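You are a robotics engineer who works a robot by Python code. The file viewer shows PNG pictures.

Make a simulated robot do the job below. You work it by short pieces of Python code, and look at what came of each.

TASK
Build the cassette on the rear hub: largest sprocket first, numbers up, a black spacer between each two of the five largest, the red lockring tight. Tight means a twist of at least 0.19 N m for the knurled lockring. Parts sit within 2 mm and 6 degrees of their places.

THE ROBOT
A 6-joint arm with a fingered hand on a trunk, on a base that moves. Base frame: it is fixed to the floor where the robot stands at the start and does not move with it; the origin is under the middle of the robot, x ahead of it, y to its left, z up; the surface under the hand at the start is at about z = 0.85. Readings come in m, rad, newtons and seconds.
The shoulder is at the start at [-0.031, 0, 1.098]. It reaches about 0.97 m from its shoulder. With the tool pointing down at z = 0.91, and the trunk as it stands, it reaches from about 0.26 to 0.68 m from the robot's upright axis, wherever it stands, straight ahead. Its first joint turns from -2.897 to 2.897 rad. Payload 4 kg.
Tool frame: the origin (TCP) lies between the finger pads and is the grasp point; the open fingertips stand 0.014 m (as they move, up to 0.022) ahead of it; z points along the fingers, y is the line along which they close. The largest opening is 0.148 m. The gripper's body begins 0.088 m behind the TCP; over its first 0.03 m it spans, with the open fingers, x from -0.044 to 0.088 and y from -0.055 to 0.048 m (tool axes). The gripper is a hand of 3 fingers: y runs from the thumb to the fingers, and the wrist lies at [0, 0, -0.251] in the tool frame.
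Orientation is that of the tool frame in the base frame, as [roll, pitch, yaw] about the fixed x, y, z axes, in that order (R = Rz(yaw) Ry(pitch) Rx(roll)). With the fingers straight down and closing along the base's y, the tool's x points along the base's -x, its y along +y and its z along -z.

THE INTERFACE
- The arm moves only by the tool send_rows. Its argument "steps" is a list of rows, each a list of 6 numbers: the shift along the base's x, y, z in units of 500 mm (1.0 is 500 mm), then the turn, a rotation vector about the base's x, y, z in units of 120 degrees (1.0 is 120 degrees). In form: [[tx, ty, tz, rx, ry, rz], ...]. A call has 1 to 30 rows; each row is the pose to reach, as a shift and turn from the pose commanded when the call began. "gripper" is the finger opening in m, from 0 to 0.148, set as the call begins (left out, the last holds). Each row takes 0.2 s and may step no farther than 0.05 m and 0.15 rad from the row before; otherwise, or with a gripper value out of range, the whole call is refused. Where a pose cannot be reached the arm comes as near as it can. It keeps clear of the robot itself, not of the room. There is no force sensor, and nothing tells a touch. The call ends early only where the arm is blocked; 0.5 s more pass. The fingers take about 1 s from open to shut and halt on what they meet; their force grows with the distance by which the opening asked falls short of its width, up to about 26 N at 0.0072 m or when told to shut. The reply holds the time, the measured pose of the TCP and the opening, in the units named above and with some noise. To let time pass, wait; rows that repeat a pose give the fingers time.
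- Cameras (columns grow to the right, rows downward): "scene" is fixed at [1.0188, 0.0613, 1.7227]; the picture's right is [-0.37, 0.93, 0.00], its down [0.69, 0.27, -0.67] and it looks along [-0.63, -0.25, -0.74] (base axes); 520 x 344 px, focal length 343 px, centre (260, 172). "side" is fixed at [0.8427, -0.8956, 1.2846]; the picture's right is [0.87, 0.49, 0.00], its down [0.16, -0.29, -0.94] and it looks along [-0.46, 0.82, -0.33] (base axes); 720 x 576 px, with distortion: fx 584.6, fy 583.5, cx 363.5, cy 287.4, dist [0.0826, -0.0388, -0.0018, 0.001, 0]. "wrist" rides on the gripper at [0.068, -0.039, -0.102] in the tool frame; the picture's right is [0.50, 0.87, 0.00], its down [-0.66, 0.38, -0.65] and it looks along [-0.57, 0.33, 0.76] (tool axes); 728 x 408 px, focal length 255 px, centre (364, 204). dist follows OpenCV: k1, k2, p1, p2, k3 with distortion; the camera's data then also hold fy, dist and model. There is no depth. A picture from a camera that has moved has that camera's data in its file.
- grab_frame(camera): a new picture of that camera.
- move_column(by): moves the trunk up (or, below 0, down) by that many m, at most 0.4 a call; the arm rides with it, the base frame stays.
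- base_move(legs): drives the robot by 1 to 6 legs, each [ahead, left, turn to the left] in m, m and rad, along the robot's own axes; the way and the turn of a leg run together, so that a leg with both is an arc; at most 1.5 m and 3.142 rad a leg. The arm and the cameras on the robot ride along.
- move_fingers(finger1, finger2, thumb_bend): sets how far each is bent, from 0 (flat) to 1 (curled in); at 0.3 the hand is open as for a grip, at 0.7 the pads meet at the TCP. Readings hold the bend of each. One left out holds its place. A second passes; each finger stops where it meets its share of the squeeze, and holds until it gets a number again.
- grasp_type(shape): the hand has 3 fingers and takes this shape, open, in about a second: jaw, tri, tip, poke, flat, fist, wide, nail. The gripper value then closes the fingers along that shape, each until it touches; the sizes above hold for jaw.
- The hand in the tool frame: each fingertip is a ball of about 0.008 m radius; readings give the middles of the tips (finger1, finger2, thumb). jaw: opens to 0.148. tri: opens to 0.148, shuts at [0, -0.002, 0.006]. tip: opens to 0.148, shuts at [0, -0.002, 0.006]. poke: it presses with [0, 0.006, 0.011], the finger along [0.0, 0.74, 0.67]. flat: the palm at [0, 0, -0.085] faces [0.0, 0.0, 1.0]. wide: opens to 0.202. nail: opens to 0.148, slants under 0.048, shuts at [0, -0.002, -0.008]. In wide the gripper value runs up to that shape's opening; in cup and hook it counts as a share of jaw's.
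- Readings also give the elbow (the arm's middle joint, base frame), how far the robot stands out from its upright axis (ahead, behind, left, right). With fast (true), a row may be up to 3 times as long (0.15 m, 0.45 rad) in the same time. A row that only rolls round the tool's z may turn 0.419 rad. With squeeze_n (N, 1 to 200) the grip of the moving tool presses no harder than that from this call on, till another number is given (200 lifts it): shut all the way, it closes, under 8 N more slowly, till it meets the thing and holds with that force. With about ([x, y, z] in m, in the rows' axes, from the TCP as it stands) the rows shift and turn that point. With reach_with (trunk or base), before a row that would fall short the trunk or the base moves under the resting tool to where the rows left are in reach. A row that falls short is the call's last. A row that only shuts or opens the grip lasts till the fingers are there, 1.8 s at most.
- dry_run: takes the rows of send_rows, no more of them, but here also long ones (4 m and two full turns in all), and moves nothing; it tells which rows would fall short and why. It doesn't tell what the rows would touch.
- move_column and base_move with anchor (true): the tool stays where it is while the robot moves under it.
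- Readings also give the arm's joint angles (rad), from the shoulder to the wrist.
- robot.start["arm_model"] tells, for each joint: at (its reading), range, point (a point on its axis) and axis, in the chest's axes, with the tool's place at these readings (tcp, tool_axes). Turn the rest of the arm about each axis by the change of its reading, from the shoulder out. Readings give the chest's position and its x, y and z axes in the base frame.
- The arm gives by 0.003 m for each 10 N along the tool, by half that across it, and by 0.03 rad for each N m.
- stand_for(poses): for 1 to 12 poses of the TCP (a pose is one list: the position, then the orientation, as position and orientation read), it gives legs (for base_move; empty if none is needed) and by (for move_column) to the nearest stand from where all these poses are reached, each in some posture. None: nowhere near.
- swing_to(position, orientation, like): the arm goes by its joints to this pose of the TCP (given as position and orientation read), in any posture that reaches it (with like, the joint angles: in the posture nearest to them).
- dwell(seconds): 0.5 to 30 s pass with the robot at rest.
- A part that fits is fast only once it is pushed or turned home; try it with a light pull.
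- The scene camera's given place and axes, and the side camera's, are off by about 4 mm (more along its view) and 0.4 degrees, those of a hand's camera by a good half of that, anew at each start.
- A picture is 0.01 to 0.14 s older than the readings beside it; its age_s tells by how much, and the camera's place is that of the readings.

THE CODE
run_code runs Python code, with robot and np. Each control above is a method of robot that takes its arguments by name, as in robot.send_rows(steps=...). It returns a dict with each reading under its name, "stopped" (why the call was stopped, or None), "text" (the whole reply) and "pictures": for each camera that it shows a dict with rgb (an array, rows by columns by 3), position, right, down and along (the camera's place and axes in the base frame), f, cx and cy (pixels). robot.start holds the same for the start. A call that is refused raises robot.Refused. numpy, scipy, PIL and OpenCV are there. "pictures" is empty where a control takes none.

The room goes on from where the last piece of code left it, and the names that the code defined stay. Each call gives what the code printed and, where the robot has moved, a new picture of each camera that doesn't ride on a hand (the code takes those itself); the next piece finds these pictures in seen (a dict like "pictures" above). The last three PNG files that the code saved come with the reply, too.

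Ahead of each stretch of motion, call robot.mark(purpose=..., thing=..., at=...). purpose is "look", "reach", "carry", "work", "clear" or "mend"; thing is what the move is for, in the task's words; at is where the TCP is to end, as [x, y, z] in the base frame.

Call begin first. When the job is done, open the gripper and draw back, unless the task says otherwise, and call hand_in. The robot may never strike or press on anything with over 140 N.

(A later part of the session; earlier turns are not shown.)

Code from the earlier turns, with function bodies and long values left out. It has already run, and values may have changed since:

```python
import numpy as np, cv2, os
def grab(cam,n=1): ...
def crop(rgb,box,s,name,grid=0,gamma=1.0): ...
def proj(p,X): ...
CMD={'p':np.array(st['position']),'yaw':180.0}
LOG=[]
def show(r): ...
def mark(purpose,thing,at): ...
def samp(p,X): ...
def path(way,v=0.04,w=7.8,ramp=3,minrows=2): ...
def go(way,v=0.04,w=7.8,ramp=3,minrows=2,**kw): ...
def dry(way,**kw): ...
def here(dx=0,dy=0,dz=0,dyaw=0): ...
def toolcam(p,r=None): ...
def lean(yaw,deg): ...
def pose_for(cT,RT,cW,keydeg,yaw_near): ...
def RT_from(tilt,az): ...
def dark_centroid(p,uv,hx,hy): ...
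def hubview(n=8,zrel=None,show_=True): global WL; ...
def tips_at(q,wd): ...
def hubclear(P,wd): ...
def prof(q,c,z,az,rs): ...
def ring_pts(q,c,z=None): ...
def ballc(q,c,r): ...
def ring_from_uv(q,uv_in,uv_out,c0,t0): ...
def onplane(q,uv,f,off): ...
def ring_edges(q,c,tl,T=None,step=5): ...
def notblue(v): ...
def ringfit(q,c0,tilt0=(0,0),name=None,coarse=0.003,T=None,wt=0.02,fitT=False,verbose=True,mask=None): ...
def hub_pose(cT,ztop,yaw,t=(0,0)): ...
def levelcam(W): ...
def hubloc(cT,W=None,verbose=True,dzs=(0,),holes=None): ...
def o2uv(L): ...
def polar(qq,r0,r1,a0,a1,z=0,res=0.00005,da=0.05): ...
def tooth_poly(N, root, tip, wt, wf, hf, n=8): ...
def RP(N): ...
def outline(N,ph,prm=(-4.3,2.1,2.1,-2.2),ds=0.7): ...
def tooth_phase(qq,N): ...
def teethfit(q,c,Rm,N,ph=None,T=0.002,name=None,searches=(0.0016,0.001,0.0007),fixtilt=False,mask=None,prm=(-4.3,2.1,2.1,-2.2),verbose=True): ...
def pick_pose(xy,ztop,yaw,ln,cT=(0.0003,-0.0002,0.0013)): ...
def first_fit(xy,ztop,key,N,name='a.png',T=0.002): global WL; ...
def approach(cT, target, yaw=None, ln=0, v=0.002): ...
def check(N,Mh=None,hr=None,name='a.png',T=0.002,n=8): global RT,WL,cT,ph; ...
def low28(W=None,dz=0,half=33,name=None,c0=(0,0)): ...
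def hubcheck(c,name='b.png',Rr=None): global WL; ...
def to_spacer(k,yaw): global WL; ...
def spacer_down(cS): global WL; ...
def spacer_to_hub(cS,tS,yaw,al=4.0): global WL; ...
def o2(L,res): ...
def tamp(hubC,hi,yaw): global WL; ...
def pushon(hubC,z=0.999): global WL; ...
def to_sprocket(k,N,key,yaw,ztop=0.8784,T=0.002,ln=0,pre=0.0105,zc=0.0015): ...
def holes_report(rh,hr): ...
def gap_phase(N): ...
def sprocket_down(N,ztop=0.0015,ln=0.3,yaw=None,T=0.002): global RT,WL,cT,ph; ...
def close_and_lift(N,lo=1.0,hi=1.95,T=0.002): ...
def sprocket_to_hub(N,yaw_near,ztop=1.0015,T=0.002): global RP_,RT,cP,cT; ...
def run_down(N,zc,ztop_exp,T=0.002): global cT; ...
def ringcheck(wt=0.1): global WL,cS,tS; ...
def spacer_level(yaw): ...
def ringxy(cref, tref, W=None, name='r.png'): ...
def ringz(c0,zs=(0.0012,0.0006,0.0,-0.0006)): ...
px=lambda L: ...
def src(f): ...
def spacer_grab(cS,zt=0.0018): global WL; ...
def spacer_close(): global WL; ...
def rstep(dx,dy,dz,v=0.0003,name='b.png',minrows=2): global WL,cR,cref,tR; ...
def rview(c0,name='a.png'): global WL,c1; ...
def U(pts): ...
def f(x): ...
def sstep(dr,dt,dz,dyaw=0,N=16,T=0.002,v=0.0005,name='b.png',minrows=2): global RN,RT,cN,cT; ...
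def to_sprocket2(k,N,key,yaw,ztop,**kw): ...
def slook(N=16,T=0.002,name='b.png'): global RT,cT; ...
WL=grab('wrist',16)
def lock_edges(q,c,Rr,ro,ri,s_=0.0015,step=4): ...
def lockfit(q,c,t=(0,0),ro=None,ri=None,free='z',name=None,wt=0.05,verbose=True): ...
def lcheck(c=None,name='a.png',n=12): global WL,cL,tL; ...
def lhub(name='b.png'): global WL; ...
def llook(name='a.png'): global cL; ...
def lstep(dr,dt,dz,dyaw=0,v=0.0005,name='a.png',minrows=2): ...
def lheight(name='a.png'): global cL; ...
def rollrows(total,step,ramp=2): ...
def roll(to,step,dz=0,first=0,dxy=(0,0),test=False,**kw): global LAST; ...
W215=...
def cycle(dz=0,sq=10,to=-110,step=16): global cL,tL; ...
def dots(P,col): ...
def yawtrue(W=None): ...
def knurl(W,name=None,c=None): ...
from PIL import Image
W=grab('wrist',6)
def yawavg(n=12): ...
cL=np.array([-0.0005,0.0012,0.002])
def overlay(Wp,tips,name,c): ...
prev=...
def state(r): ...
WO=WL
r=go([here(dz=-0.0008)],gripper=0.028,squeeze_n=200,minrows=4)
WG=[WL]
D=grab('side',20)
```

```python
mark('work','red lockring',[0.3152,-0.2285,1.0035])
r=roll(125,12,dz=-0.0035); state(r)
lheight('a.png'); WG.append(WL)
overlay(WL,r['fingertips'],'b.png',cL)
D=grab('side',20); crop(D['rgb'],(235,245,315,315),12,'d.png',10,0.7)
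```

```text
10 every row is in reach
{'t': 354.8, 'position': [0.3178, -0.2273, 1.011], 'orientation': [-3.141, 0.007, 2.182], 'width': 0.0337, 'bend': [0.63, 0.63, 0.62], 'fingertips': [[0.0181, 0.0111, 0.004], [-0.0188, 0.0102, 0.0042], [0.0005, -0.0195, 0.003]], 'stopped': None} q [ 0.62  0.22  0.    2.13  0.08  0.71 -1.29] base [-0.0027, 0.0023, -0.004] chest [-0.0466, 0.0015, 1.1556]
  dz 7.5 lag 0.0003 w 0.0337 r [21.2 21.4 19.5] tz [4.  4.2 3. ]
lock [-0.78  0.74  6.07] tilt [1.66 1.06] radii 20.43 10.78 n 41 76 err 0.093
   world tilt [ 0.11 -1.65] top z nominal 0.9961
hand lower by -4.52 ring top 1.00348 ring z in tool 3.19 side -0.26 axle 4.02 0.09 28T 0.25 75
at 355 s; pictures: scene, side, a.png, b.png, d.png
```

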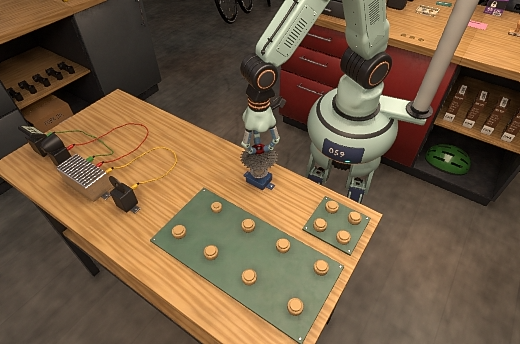

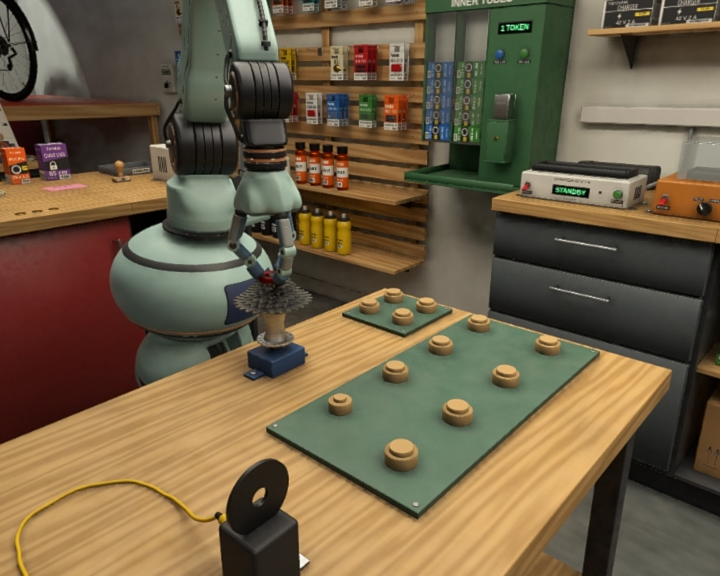

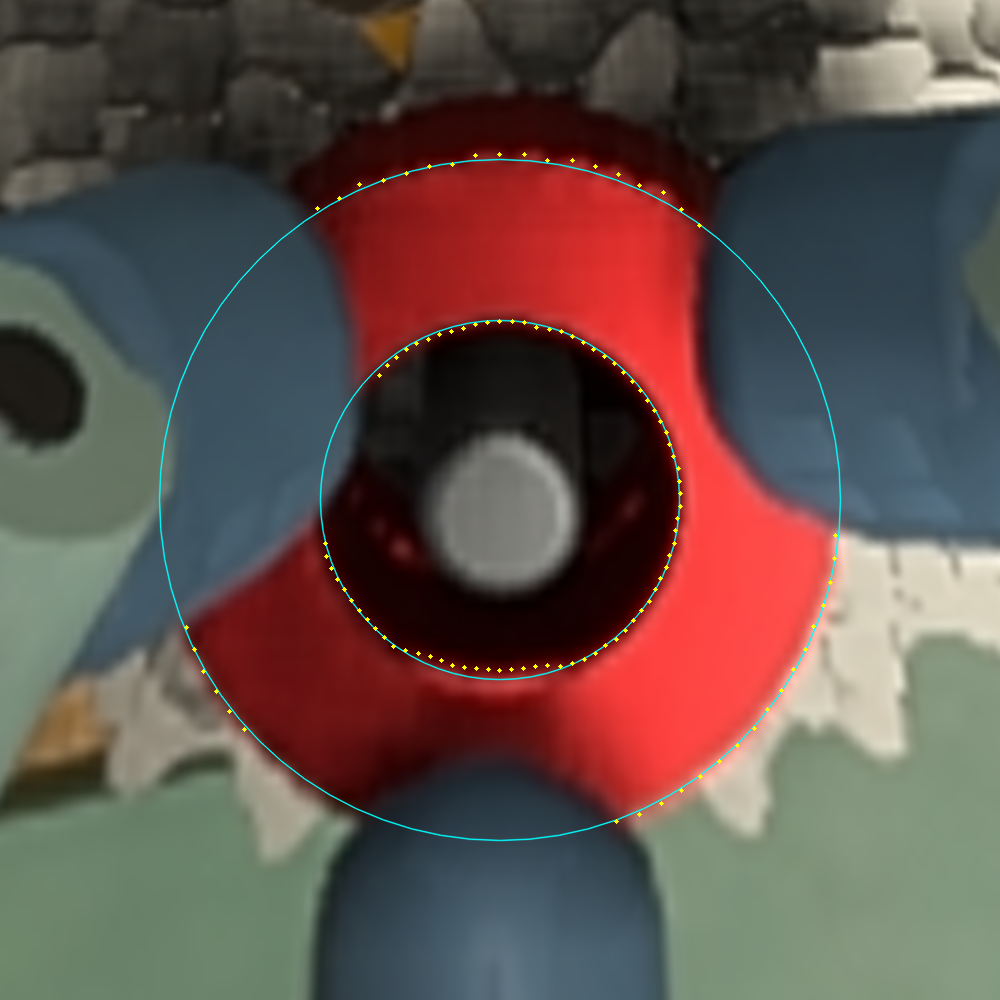

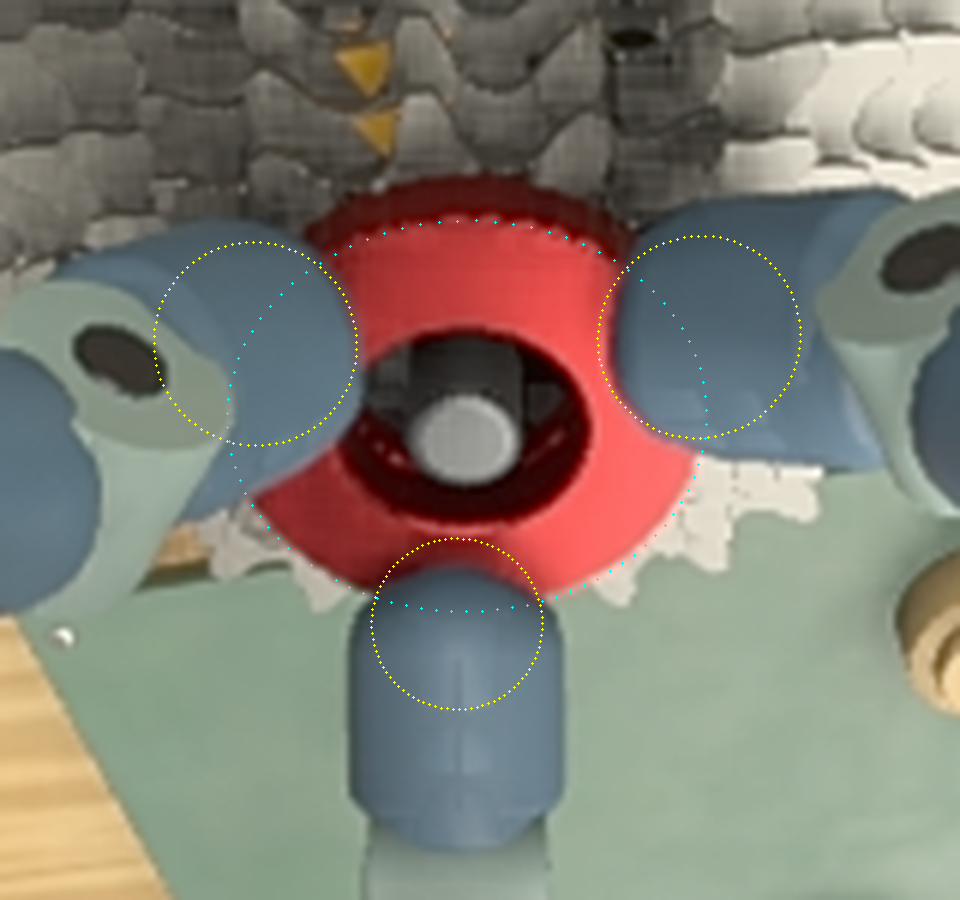

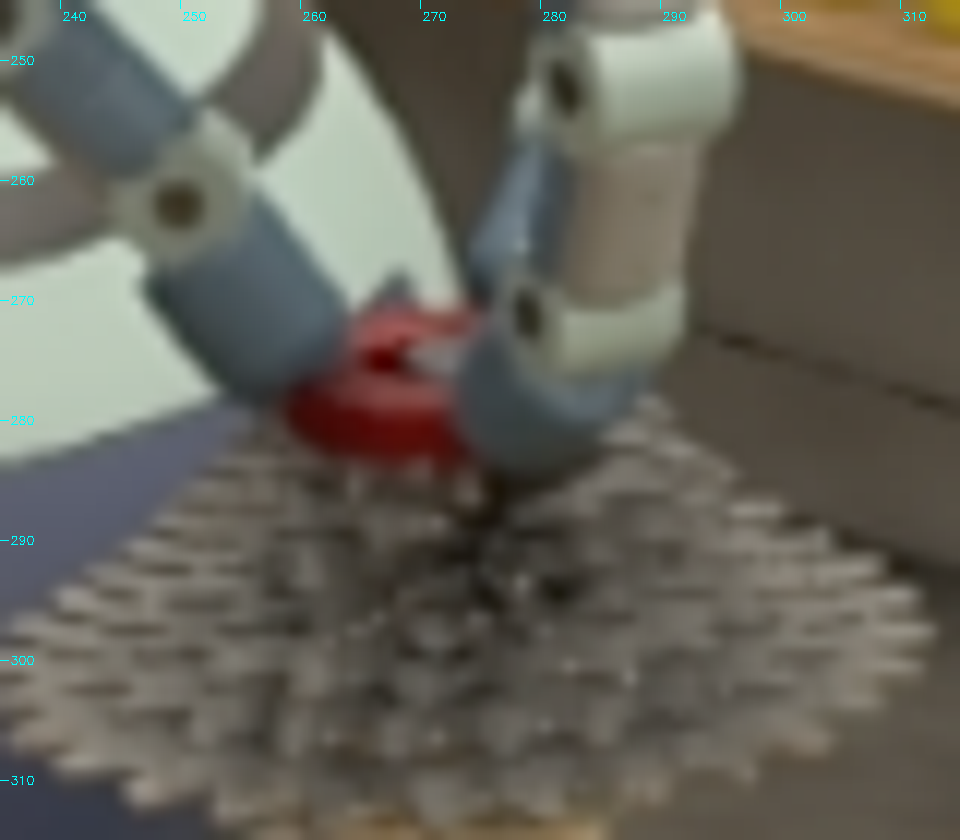

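```python
def after(r):
    state(r)
    lheight('a.png'); WG.append(WL)
    D=grab('side',20); crop(D['rgb'],(235,245,315,315),12,'d.png',10,0.7)
    K=[knurl(w) for w in WG[-3:]]
    K=[k[...,0] if k.ndim==3 else k for k in K]
    K=[(k-k.min())/(k.max()-k.min())*255 for k in K]
    Image.fromarray(np.vstack(K).astype(np.uint8)).resize((361*3,60*3*len(K)),Image.BICUBIC).save('b.png')
r=roll(35,12); after(r)
```

```text
9 every row is in reach
{'t': 357.0, 'position': [0.3166, -0.23, 1.009], 'orientation': [-3.14, 0.0, 0.618], 'width': 0.0337, 'bend': [0.63, 0.63, 0.62], 'fingertips': [[0.0195, 0.0093, 0.004], [-0.0188, 0.0102, 0.0042], [0.0005, -0.0195, 0.003]], 'stopped': None} q [0.62 0.23 0.   2.12 0.09 0.72 0.27] base [-0.0028, 0.0023, -0.004] chest [-0.0461, 0.0, 1.1546]
  dz 5.5 lag 0.0071 w 0.0337 r [21.6 21.4 19.5] tz [4.  4.2 3. ]
lock [ 0.19 -0.03  6.16] tilt [ 3.13 -0.52] radii 20.43 10.78 n 26 76 err 0.116
   world tilt [-2.23 -2.29] top z nominal 0.996
hand lower by -4.93 ring top 1.00293 ring z in tool 4.15 side -0.0 axle 4.29 0.1 28T 0.26 81
at 357 s; pictures: scene, side, a.png, d.png, b.png
```

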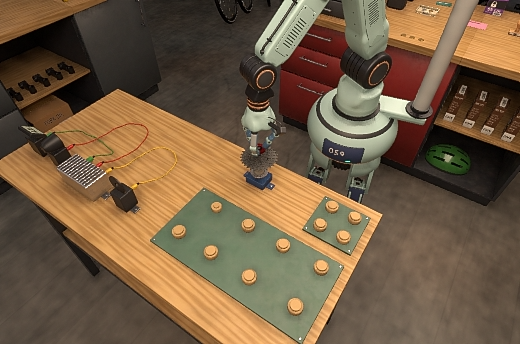

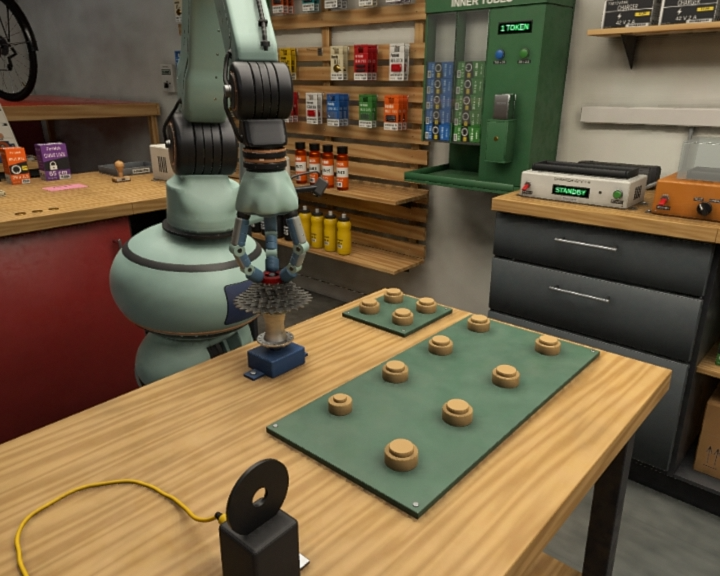

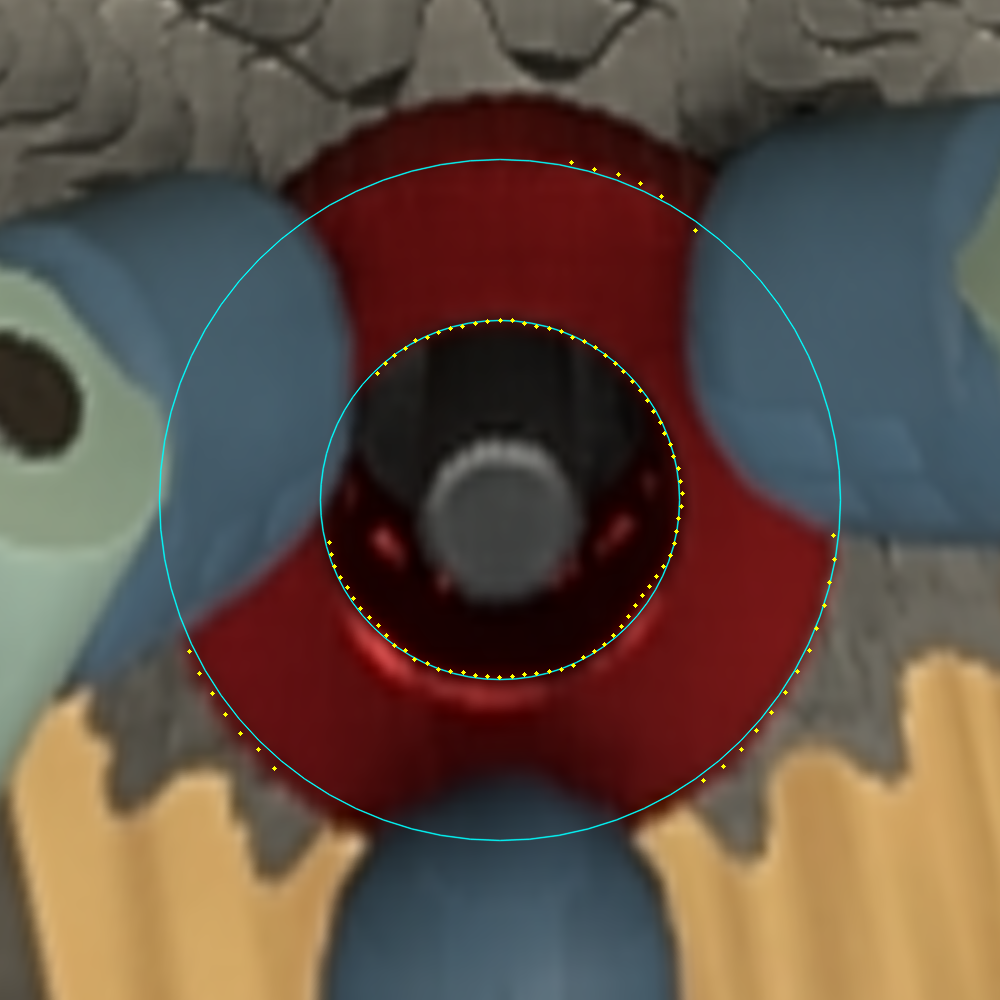

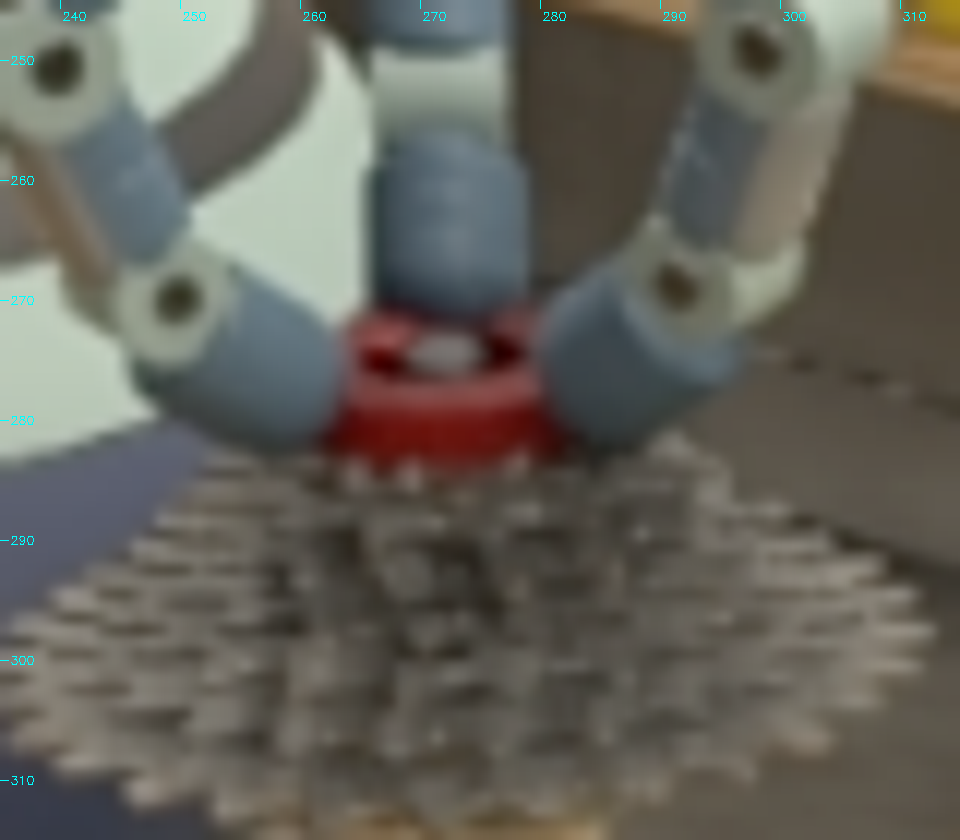

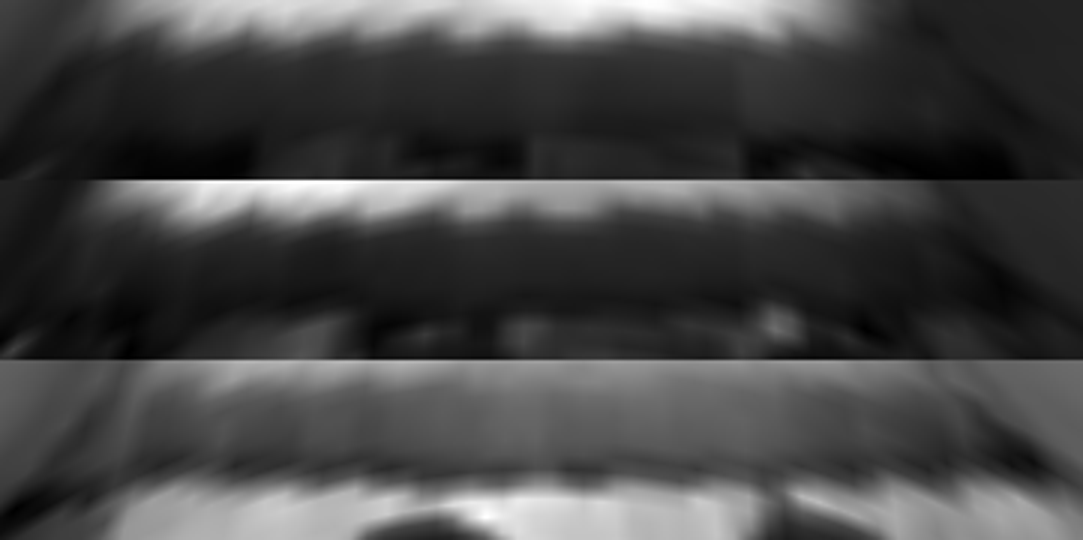

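```python
r=roll(35-33.75,6); after(r)
```

```text
7 every row is in reach
{'t': 358.9, 'position': [0.3126, -0.2282, 1.0119], 'orientation': [-3.142, 0.008, 0.039], 'width': 0.0326, 'bend': [0.62, 0.66, 0.62], 'fingertips': [[0.0258, 0.0021, 0.0053], [-0.0113, 0.017, 0.0029], [-0.0001, -0.0182, 0.0029]], 'stopped': None} q [0.62 0.22 0.   2.12 0.08 0.72 0.85] base [-0.0026, 0.0024, -0.004] chest [-0.0467, -0.0001, 1.1544]
  dz 8.4 lag 0.0172 w 0.0326 r [25.9 20.4 18.2] tz [5.3 2.9 2.9]
lock [4.04 1.14 7.65] tilt [ 5.63 -0.54] radii 20.43 10.78 n 16 78 err 0.066
   world tilt [-5.17 -0.92] top z nominal 0.9945
hand lower by 0.2 ring top 0.99665 ring z in tool 5.3 side -0.76 axle 4.99 0.23 28T 0.34 81
at 359 s; pictures: scene, side, a.png, d.png, b.png
```

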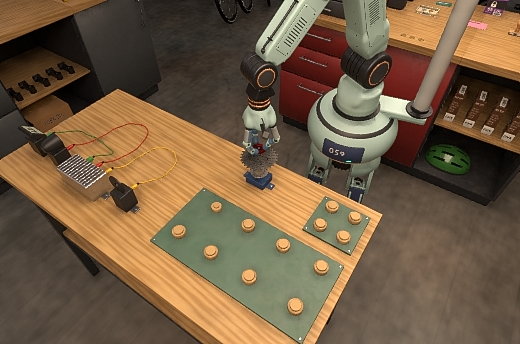

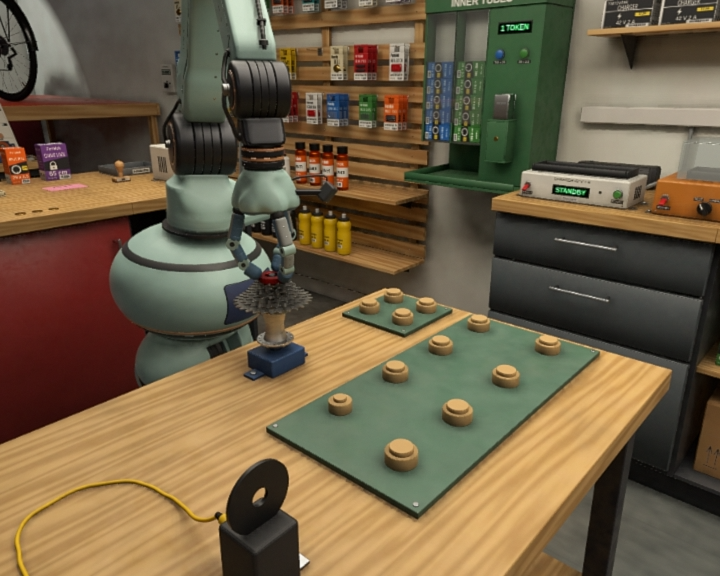

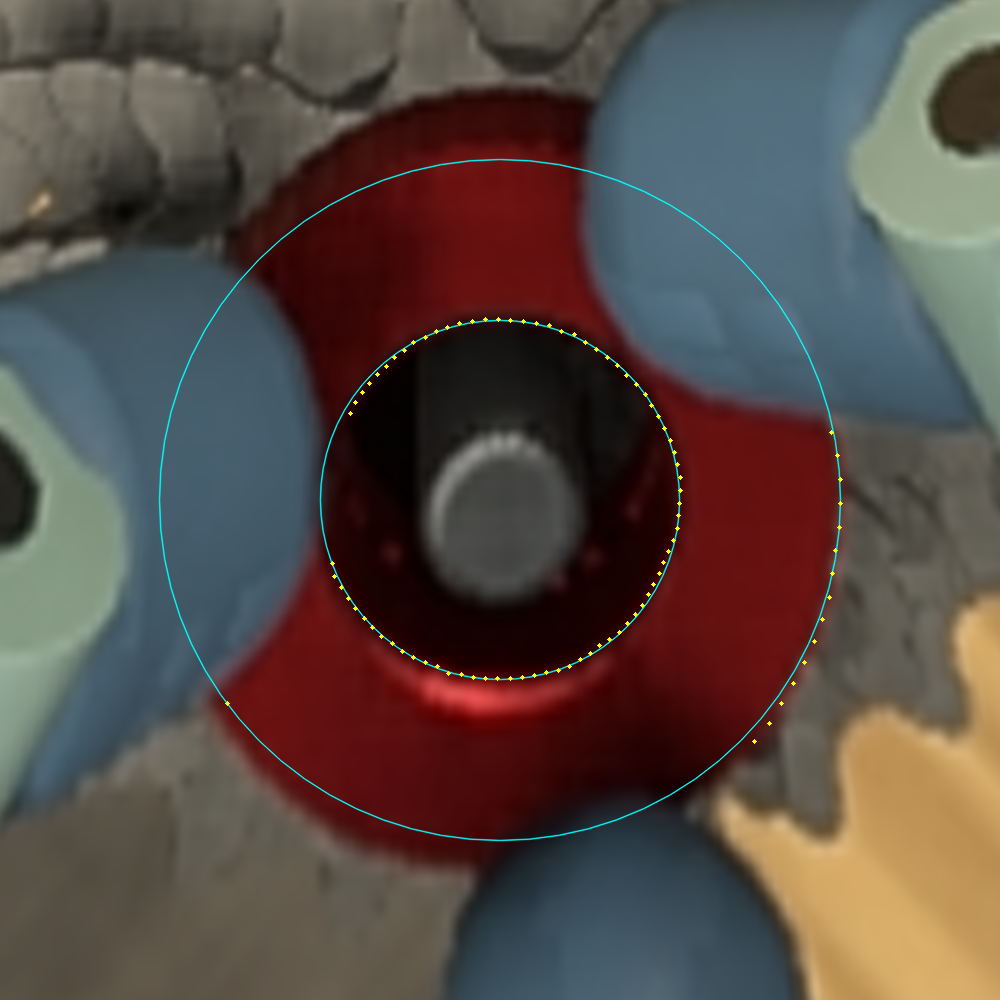

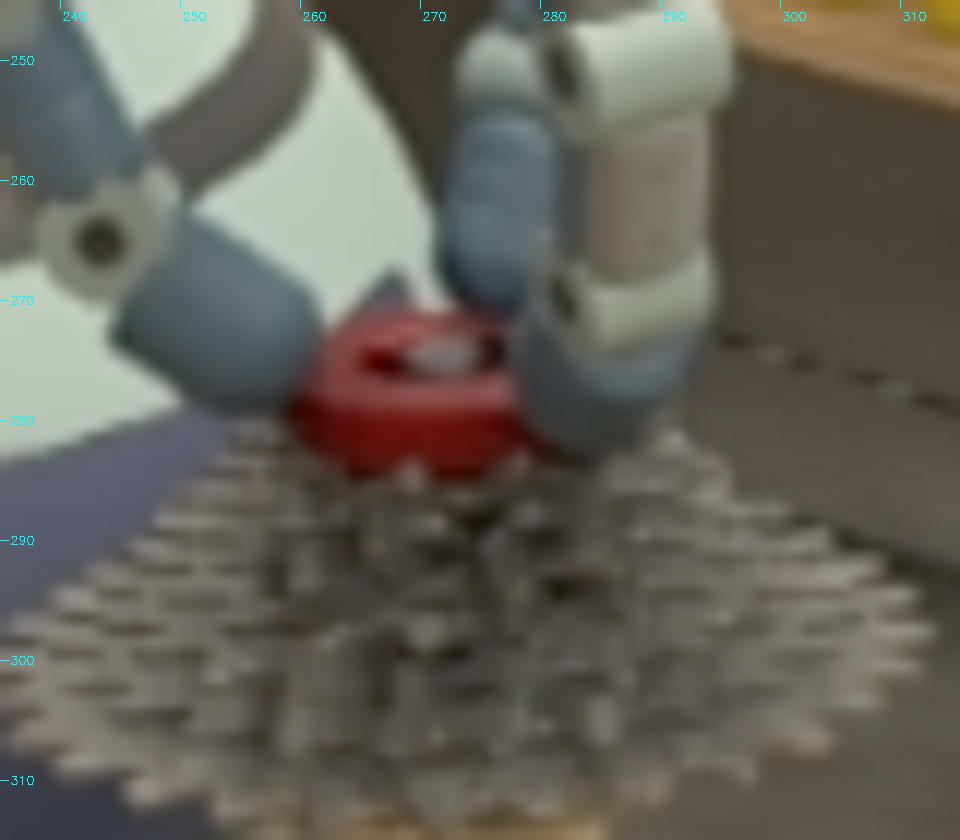

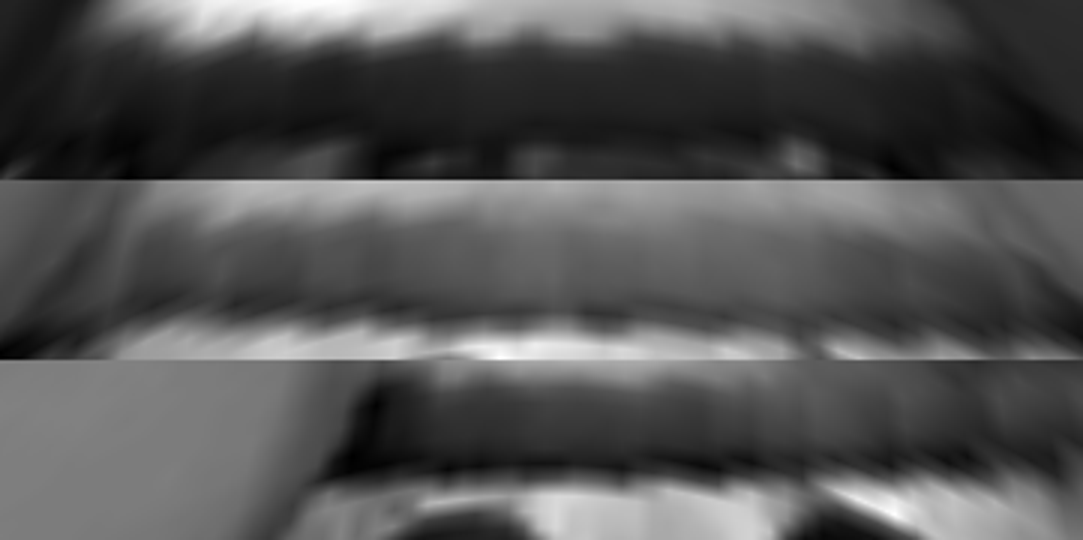

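```python
from scipy.spatial.transform import Rotation as Rot
from scipy.optimize import least_squares
from scipy.ndimage import gaussian_filter
def worldcam(Wp,yaw,p,rv=(0,0,0)):
    q=toolcam(Wp); Rm=Rot.from_rotvec(rv).as_matrix()@Rot.from_euler('xyz',[180,0,yaw],degrees=True).as_matrix()
    o=dict(q); o['position']=np.array(p)+Rm@q['position']
    for k in('right','down','along'): o[k]=Rm@q[k]
    return o
gx=np.arange(0.05,0.85,0.001); gy=np.arange(-0.55,0.25,0.001)
GX,GY=np.meshgrid(gx,gy)
yaws=[215,125,35,1.25]
ims=[]
for Wp,y in zip(WG,yaws):
    q=worldcam(Wp,y,[0.3168,-0.2285,1.008]); X=np.stack([GX,GY,0*GX+0.855],-1)
    im=samp(q,X); d=(X-q['position'])@q['along']; uv=proj(q,X.reshape(-1,3)).reshape(*GX.shape,2)
    ok=(d>0.03)&(uv[...,0]>1)&(uv[...,0]<727)&(uv[...,1]>1)&(uv[...,1]<407); im[~ok]=0; ims.append(im[::-1])
Image.fromarray(np.vstack([np.hstack(ims[:2]),np.hstack(ims[2:])]).astype(np.uint8)).save('a.png')
Image.fromarray(WG[3]['rgb']).resize((1456,816),Image.LANCZOS).save('b.png')
```

```text
at 359 s; pictures: a.png, b.png
```

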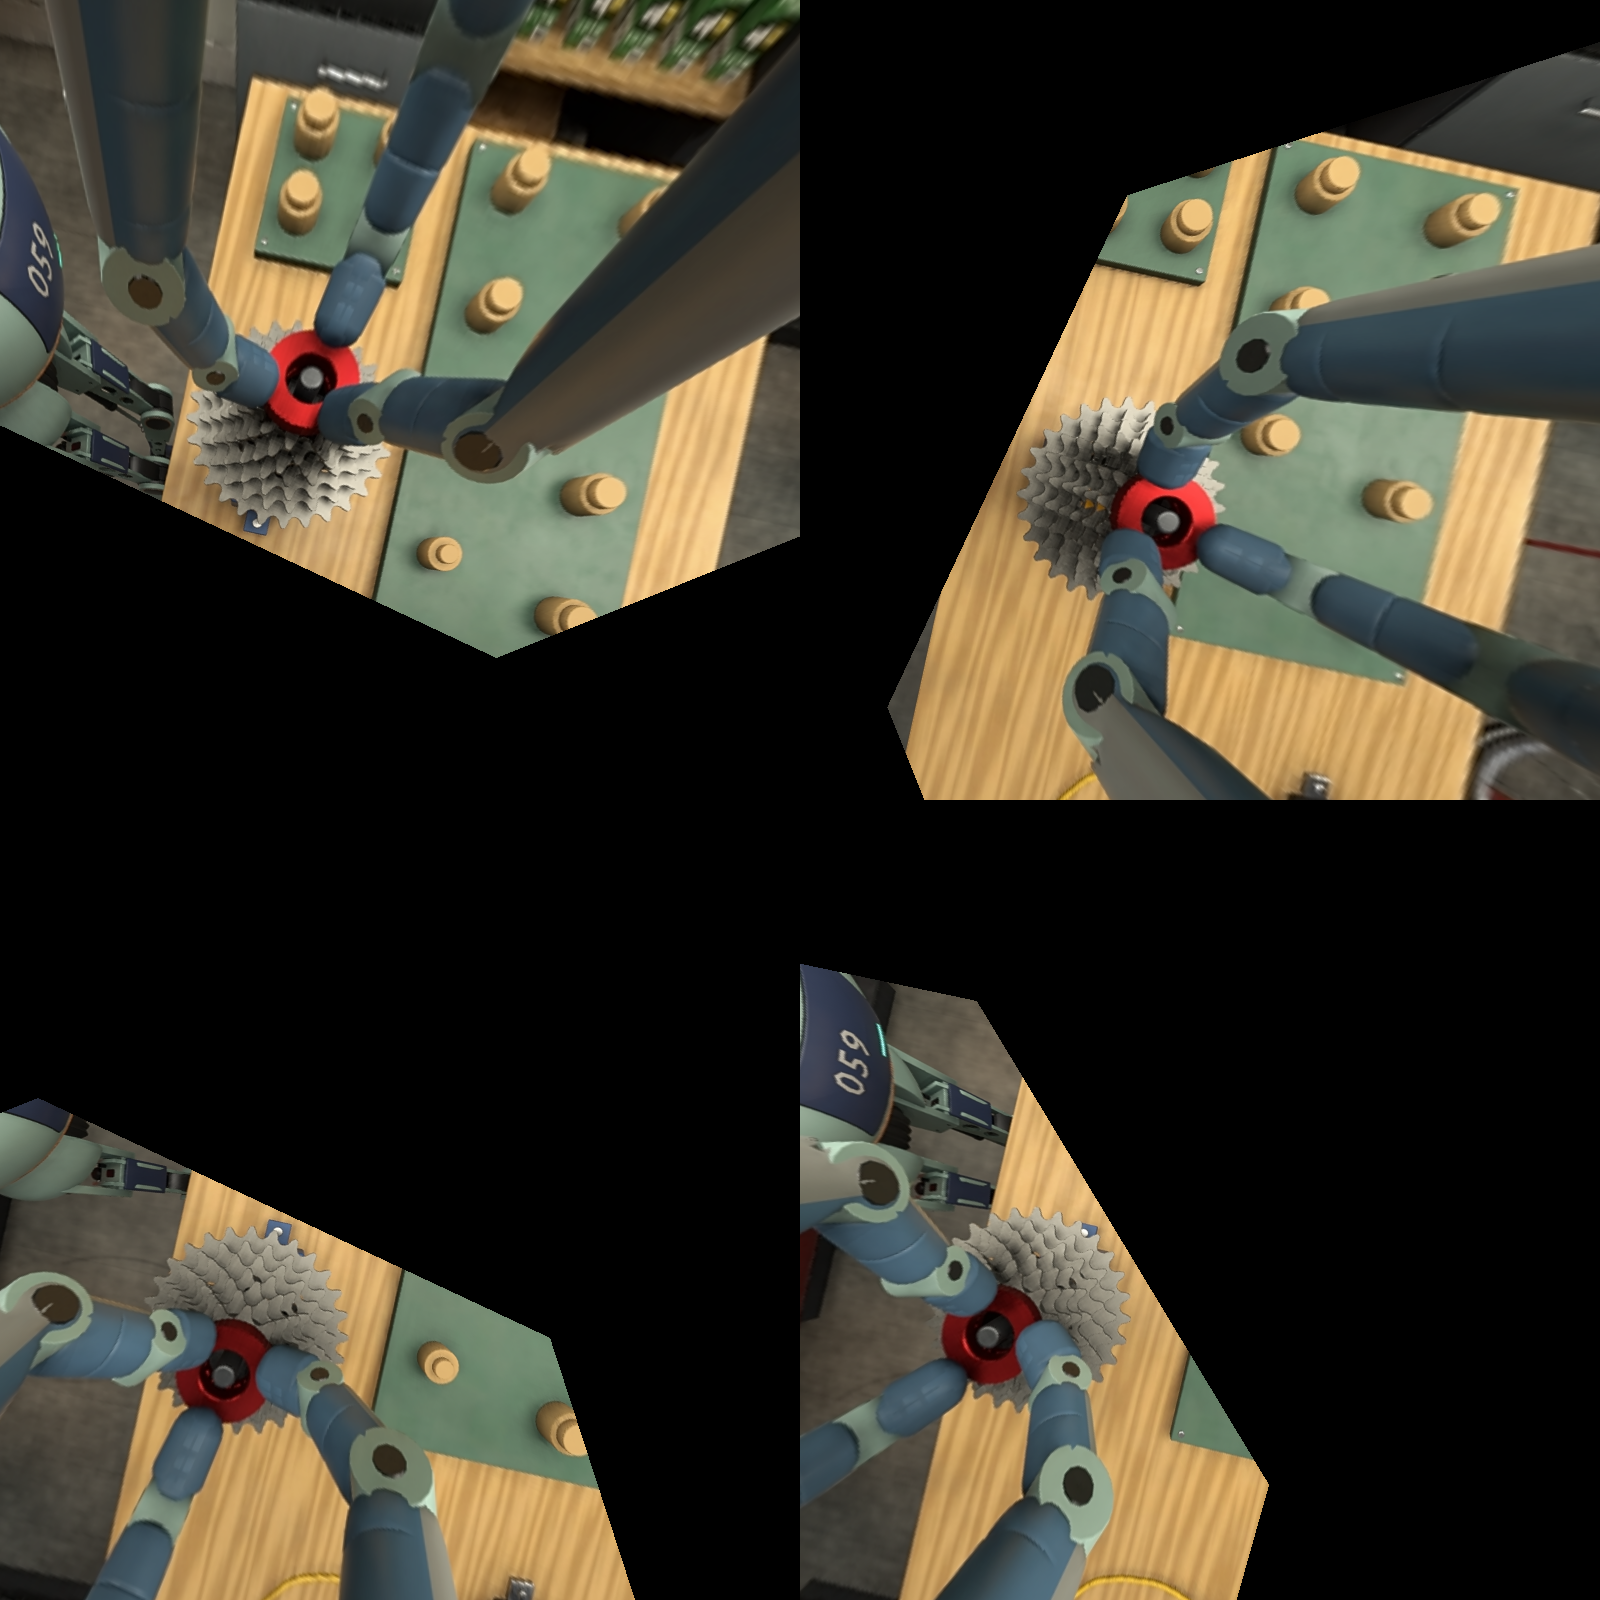

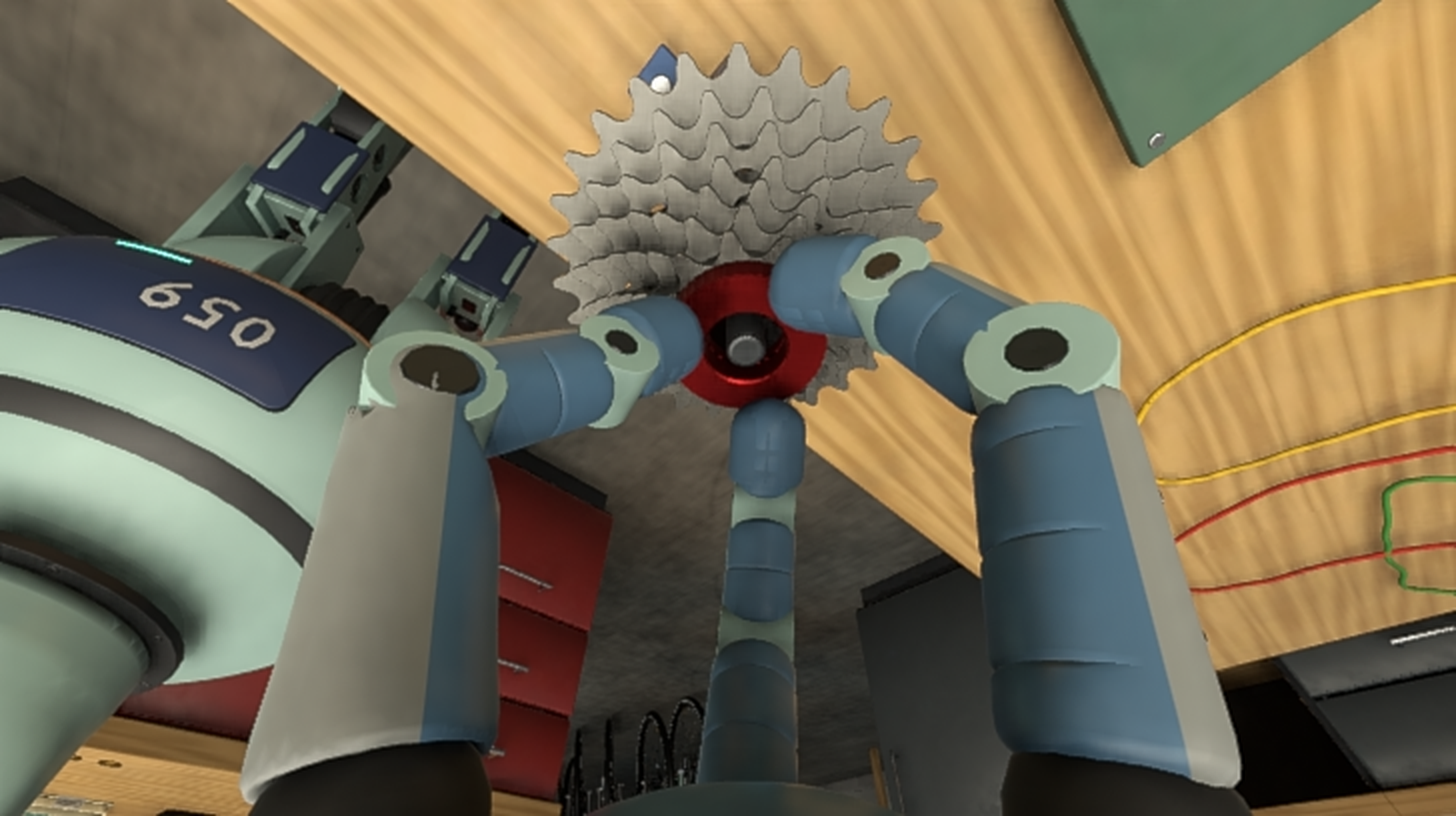

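```python
def edge_dir(Wp,y,p=(0.3168,-0.2285,1.008),A=(0.303,0.17),B=(0.172,-0.45)):
    q=worldcam(Wp,y,p); A=np.array(A);B=np.array(B); u=(B-A)/np.linalg.norm(B-A); n=np.array([-u[1],u[0]])
    s=np.arange(0,0.75,0.002); o=np.linspace(-0.015,0.015,121)
    X=np.concatenate([A+s[:,None,None]*u+o[None,:,None]*n,np.full((len(s),len(o),1),0.85)],-1)
    d=(X-q['position'])@q['along']; uv=proj(q,X.reshape(-1,3)).reshape(len(s),len(o),2)
    ok=((d>0.03)&(uv[...,0]>2)&(uv[...,0]<726)&(uv[...,1]>2)&(uv[...,1]<406)).all(1)
    v=samp(q,X); wood=v[...,0]-v[...,2]; R_=gaussian_filter(v[...,0],(0,2))
    ok&=(wood[:,-15:].min(1)>70)&(wood[:,:15].max(1)<35)&(v[:,:15,0].max(1)<125)
    G=np.gradient(R_,axis=1); w=np.maximum(G-0.5*G.max(1,keepdims=True),0); off=(w*o).sum(1)/(w.sum(1)+1e-9)
    f=least_squares(lambda x:(x[0]+x[1]*s[ok]-off[ok])*1000,[0,0],loss='cauchy',f_scale=0.2)
    return f.x[1],ok.sum(),s[ok].min(),s[ok].max(),np.median(np.abs(f.fun))
for nm,Wp,y in [('open 215',WO,215),('grip 215',WG[0],215),('35',WG[2],35),('1.25',WG[3],1.25),('-110 (5th)',W,-110)]+[('open215 earlier',w,215) for w in W215[:-1]]:
    try: print(nm,np.round(edge_dir(Wp,y),4))
    except Exception as e: print(nm,e)
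```

```text
open 215 [ -0.0029 161.       0.       0.426    0.1328]
grip 215 [ -0.0033 144.       0.       0.426    0.1319]
35 [-0.0091 90.      0.302   0.632   0.0944]
1.25 [ -0.0223 172.       0.206    0.748    0.092 ]
-110 (5th) [ -0.0039 106.       0.       0.488    0.1093]
open215 earlier [  0.0003 160.       0.       0.426    0.1542]
open215 earlier [ -0.004  161.       0.       0.426    0.1512]
open215 earlier [ -0.0033 161.       0.       0.426    0.1445]
open215 earlier [ -0.0029 161.       0.       0.426    0.1381]
at 359 s; pictures: none, as the robot has not moved
```

```python
way=[here(dz=0.13)]
print(dry(path(way,0.025,7.8,3,2)))
```

```text
6 rows every row is in reach
[[ 0.3152     -0.2285      1.01433333  1.25        0.          0.        ]
 [ 0.3152     -0.2285      1.036       1.25        0.          0.        ]
 [ 0.3152     -0.2285      1.0685      1.25        0.          0.        ]
 [ 0.3152     -0.2285      1.101       1.25        0.          0.        ]
 [ 0.3152     -0.2285      1.12266667  1.25        0.          0.        ]
 [ 0.3152     -0.2285      1.1335      1.25        0.          0.        ]]
at 359 s; pictures: scene, side
```

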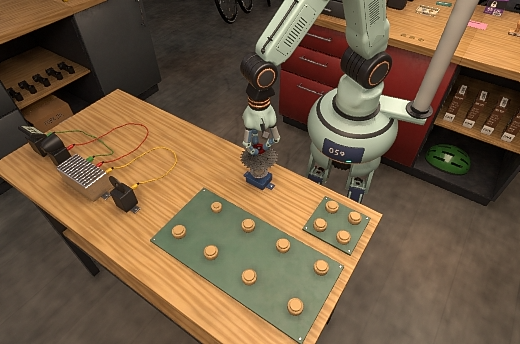

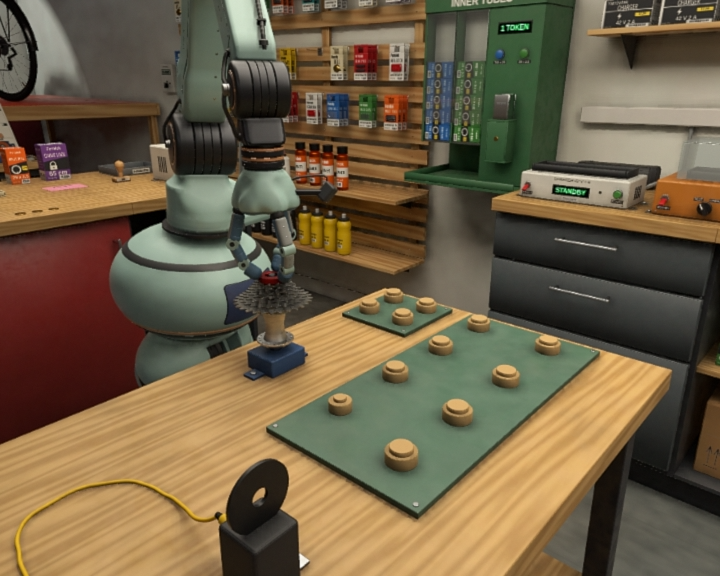

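```python
mark('clear','red lockring',[0.3152,-0.2285,1.1335])
zs=[0.005,0.012,0.028,0.056,0.088,0.115,0.13]
r=robot.send_rows(steps=[[0,0,z/0.5,0,0,0] for z in zs],gripper=0.10)
CMD['p']=CMD['p']+[0,0,0.13]; LAST=r; show(r); state(r)
D=grab('side',25); crop(D['rgb'],(225,255,325,385),8,'d.png',10,0.7)
WF=grab('wrist',12); Image.fromarray(WF['rgb']).resize((1456,816),Image.LANCZOS).save('a.png')
S_=grab('scene',20); crop(S_['rgb'],(230,130,295,200),14,'b.png',10,0.8)
```

```text
{'t': 360.7, 'position': [0.3164, -0.2275, 1.1343], 'orientation': [3.137, 0.001, 0.025], 'width': 0.099, 'bend': [0.43, 0.43, 0.44], 'fingertips': [[0.0496, 0.0286, 0.0056], [-0.05, 0.0289, 0.0065], [-0.0008, -0.0577, 0.0059]], 'stopped': None} q [0.64 0.04 0.   1.96 0.06 1.06 0.88] base [-0.0027, 0.0023, -0.004] chest [-0.0454, -0.0001, 1.1558]
  dz 0.8 lag 0.0032 w 0.099 r [57.3 57.8 57.7] tz [5.6 6.5 5.9]
at 361 s; pictures: scene, side, d.png, a.png, b.png
```

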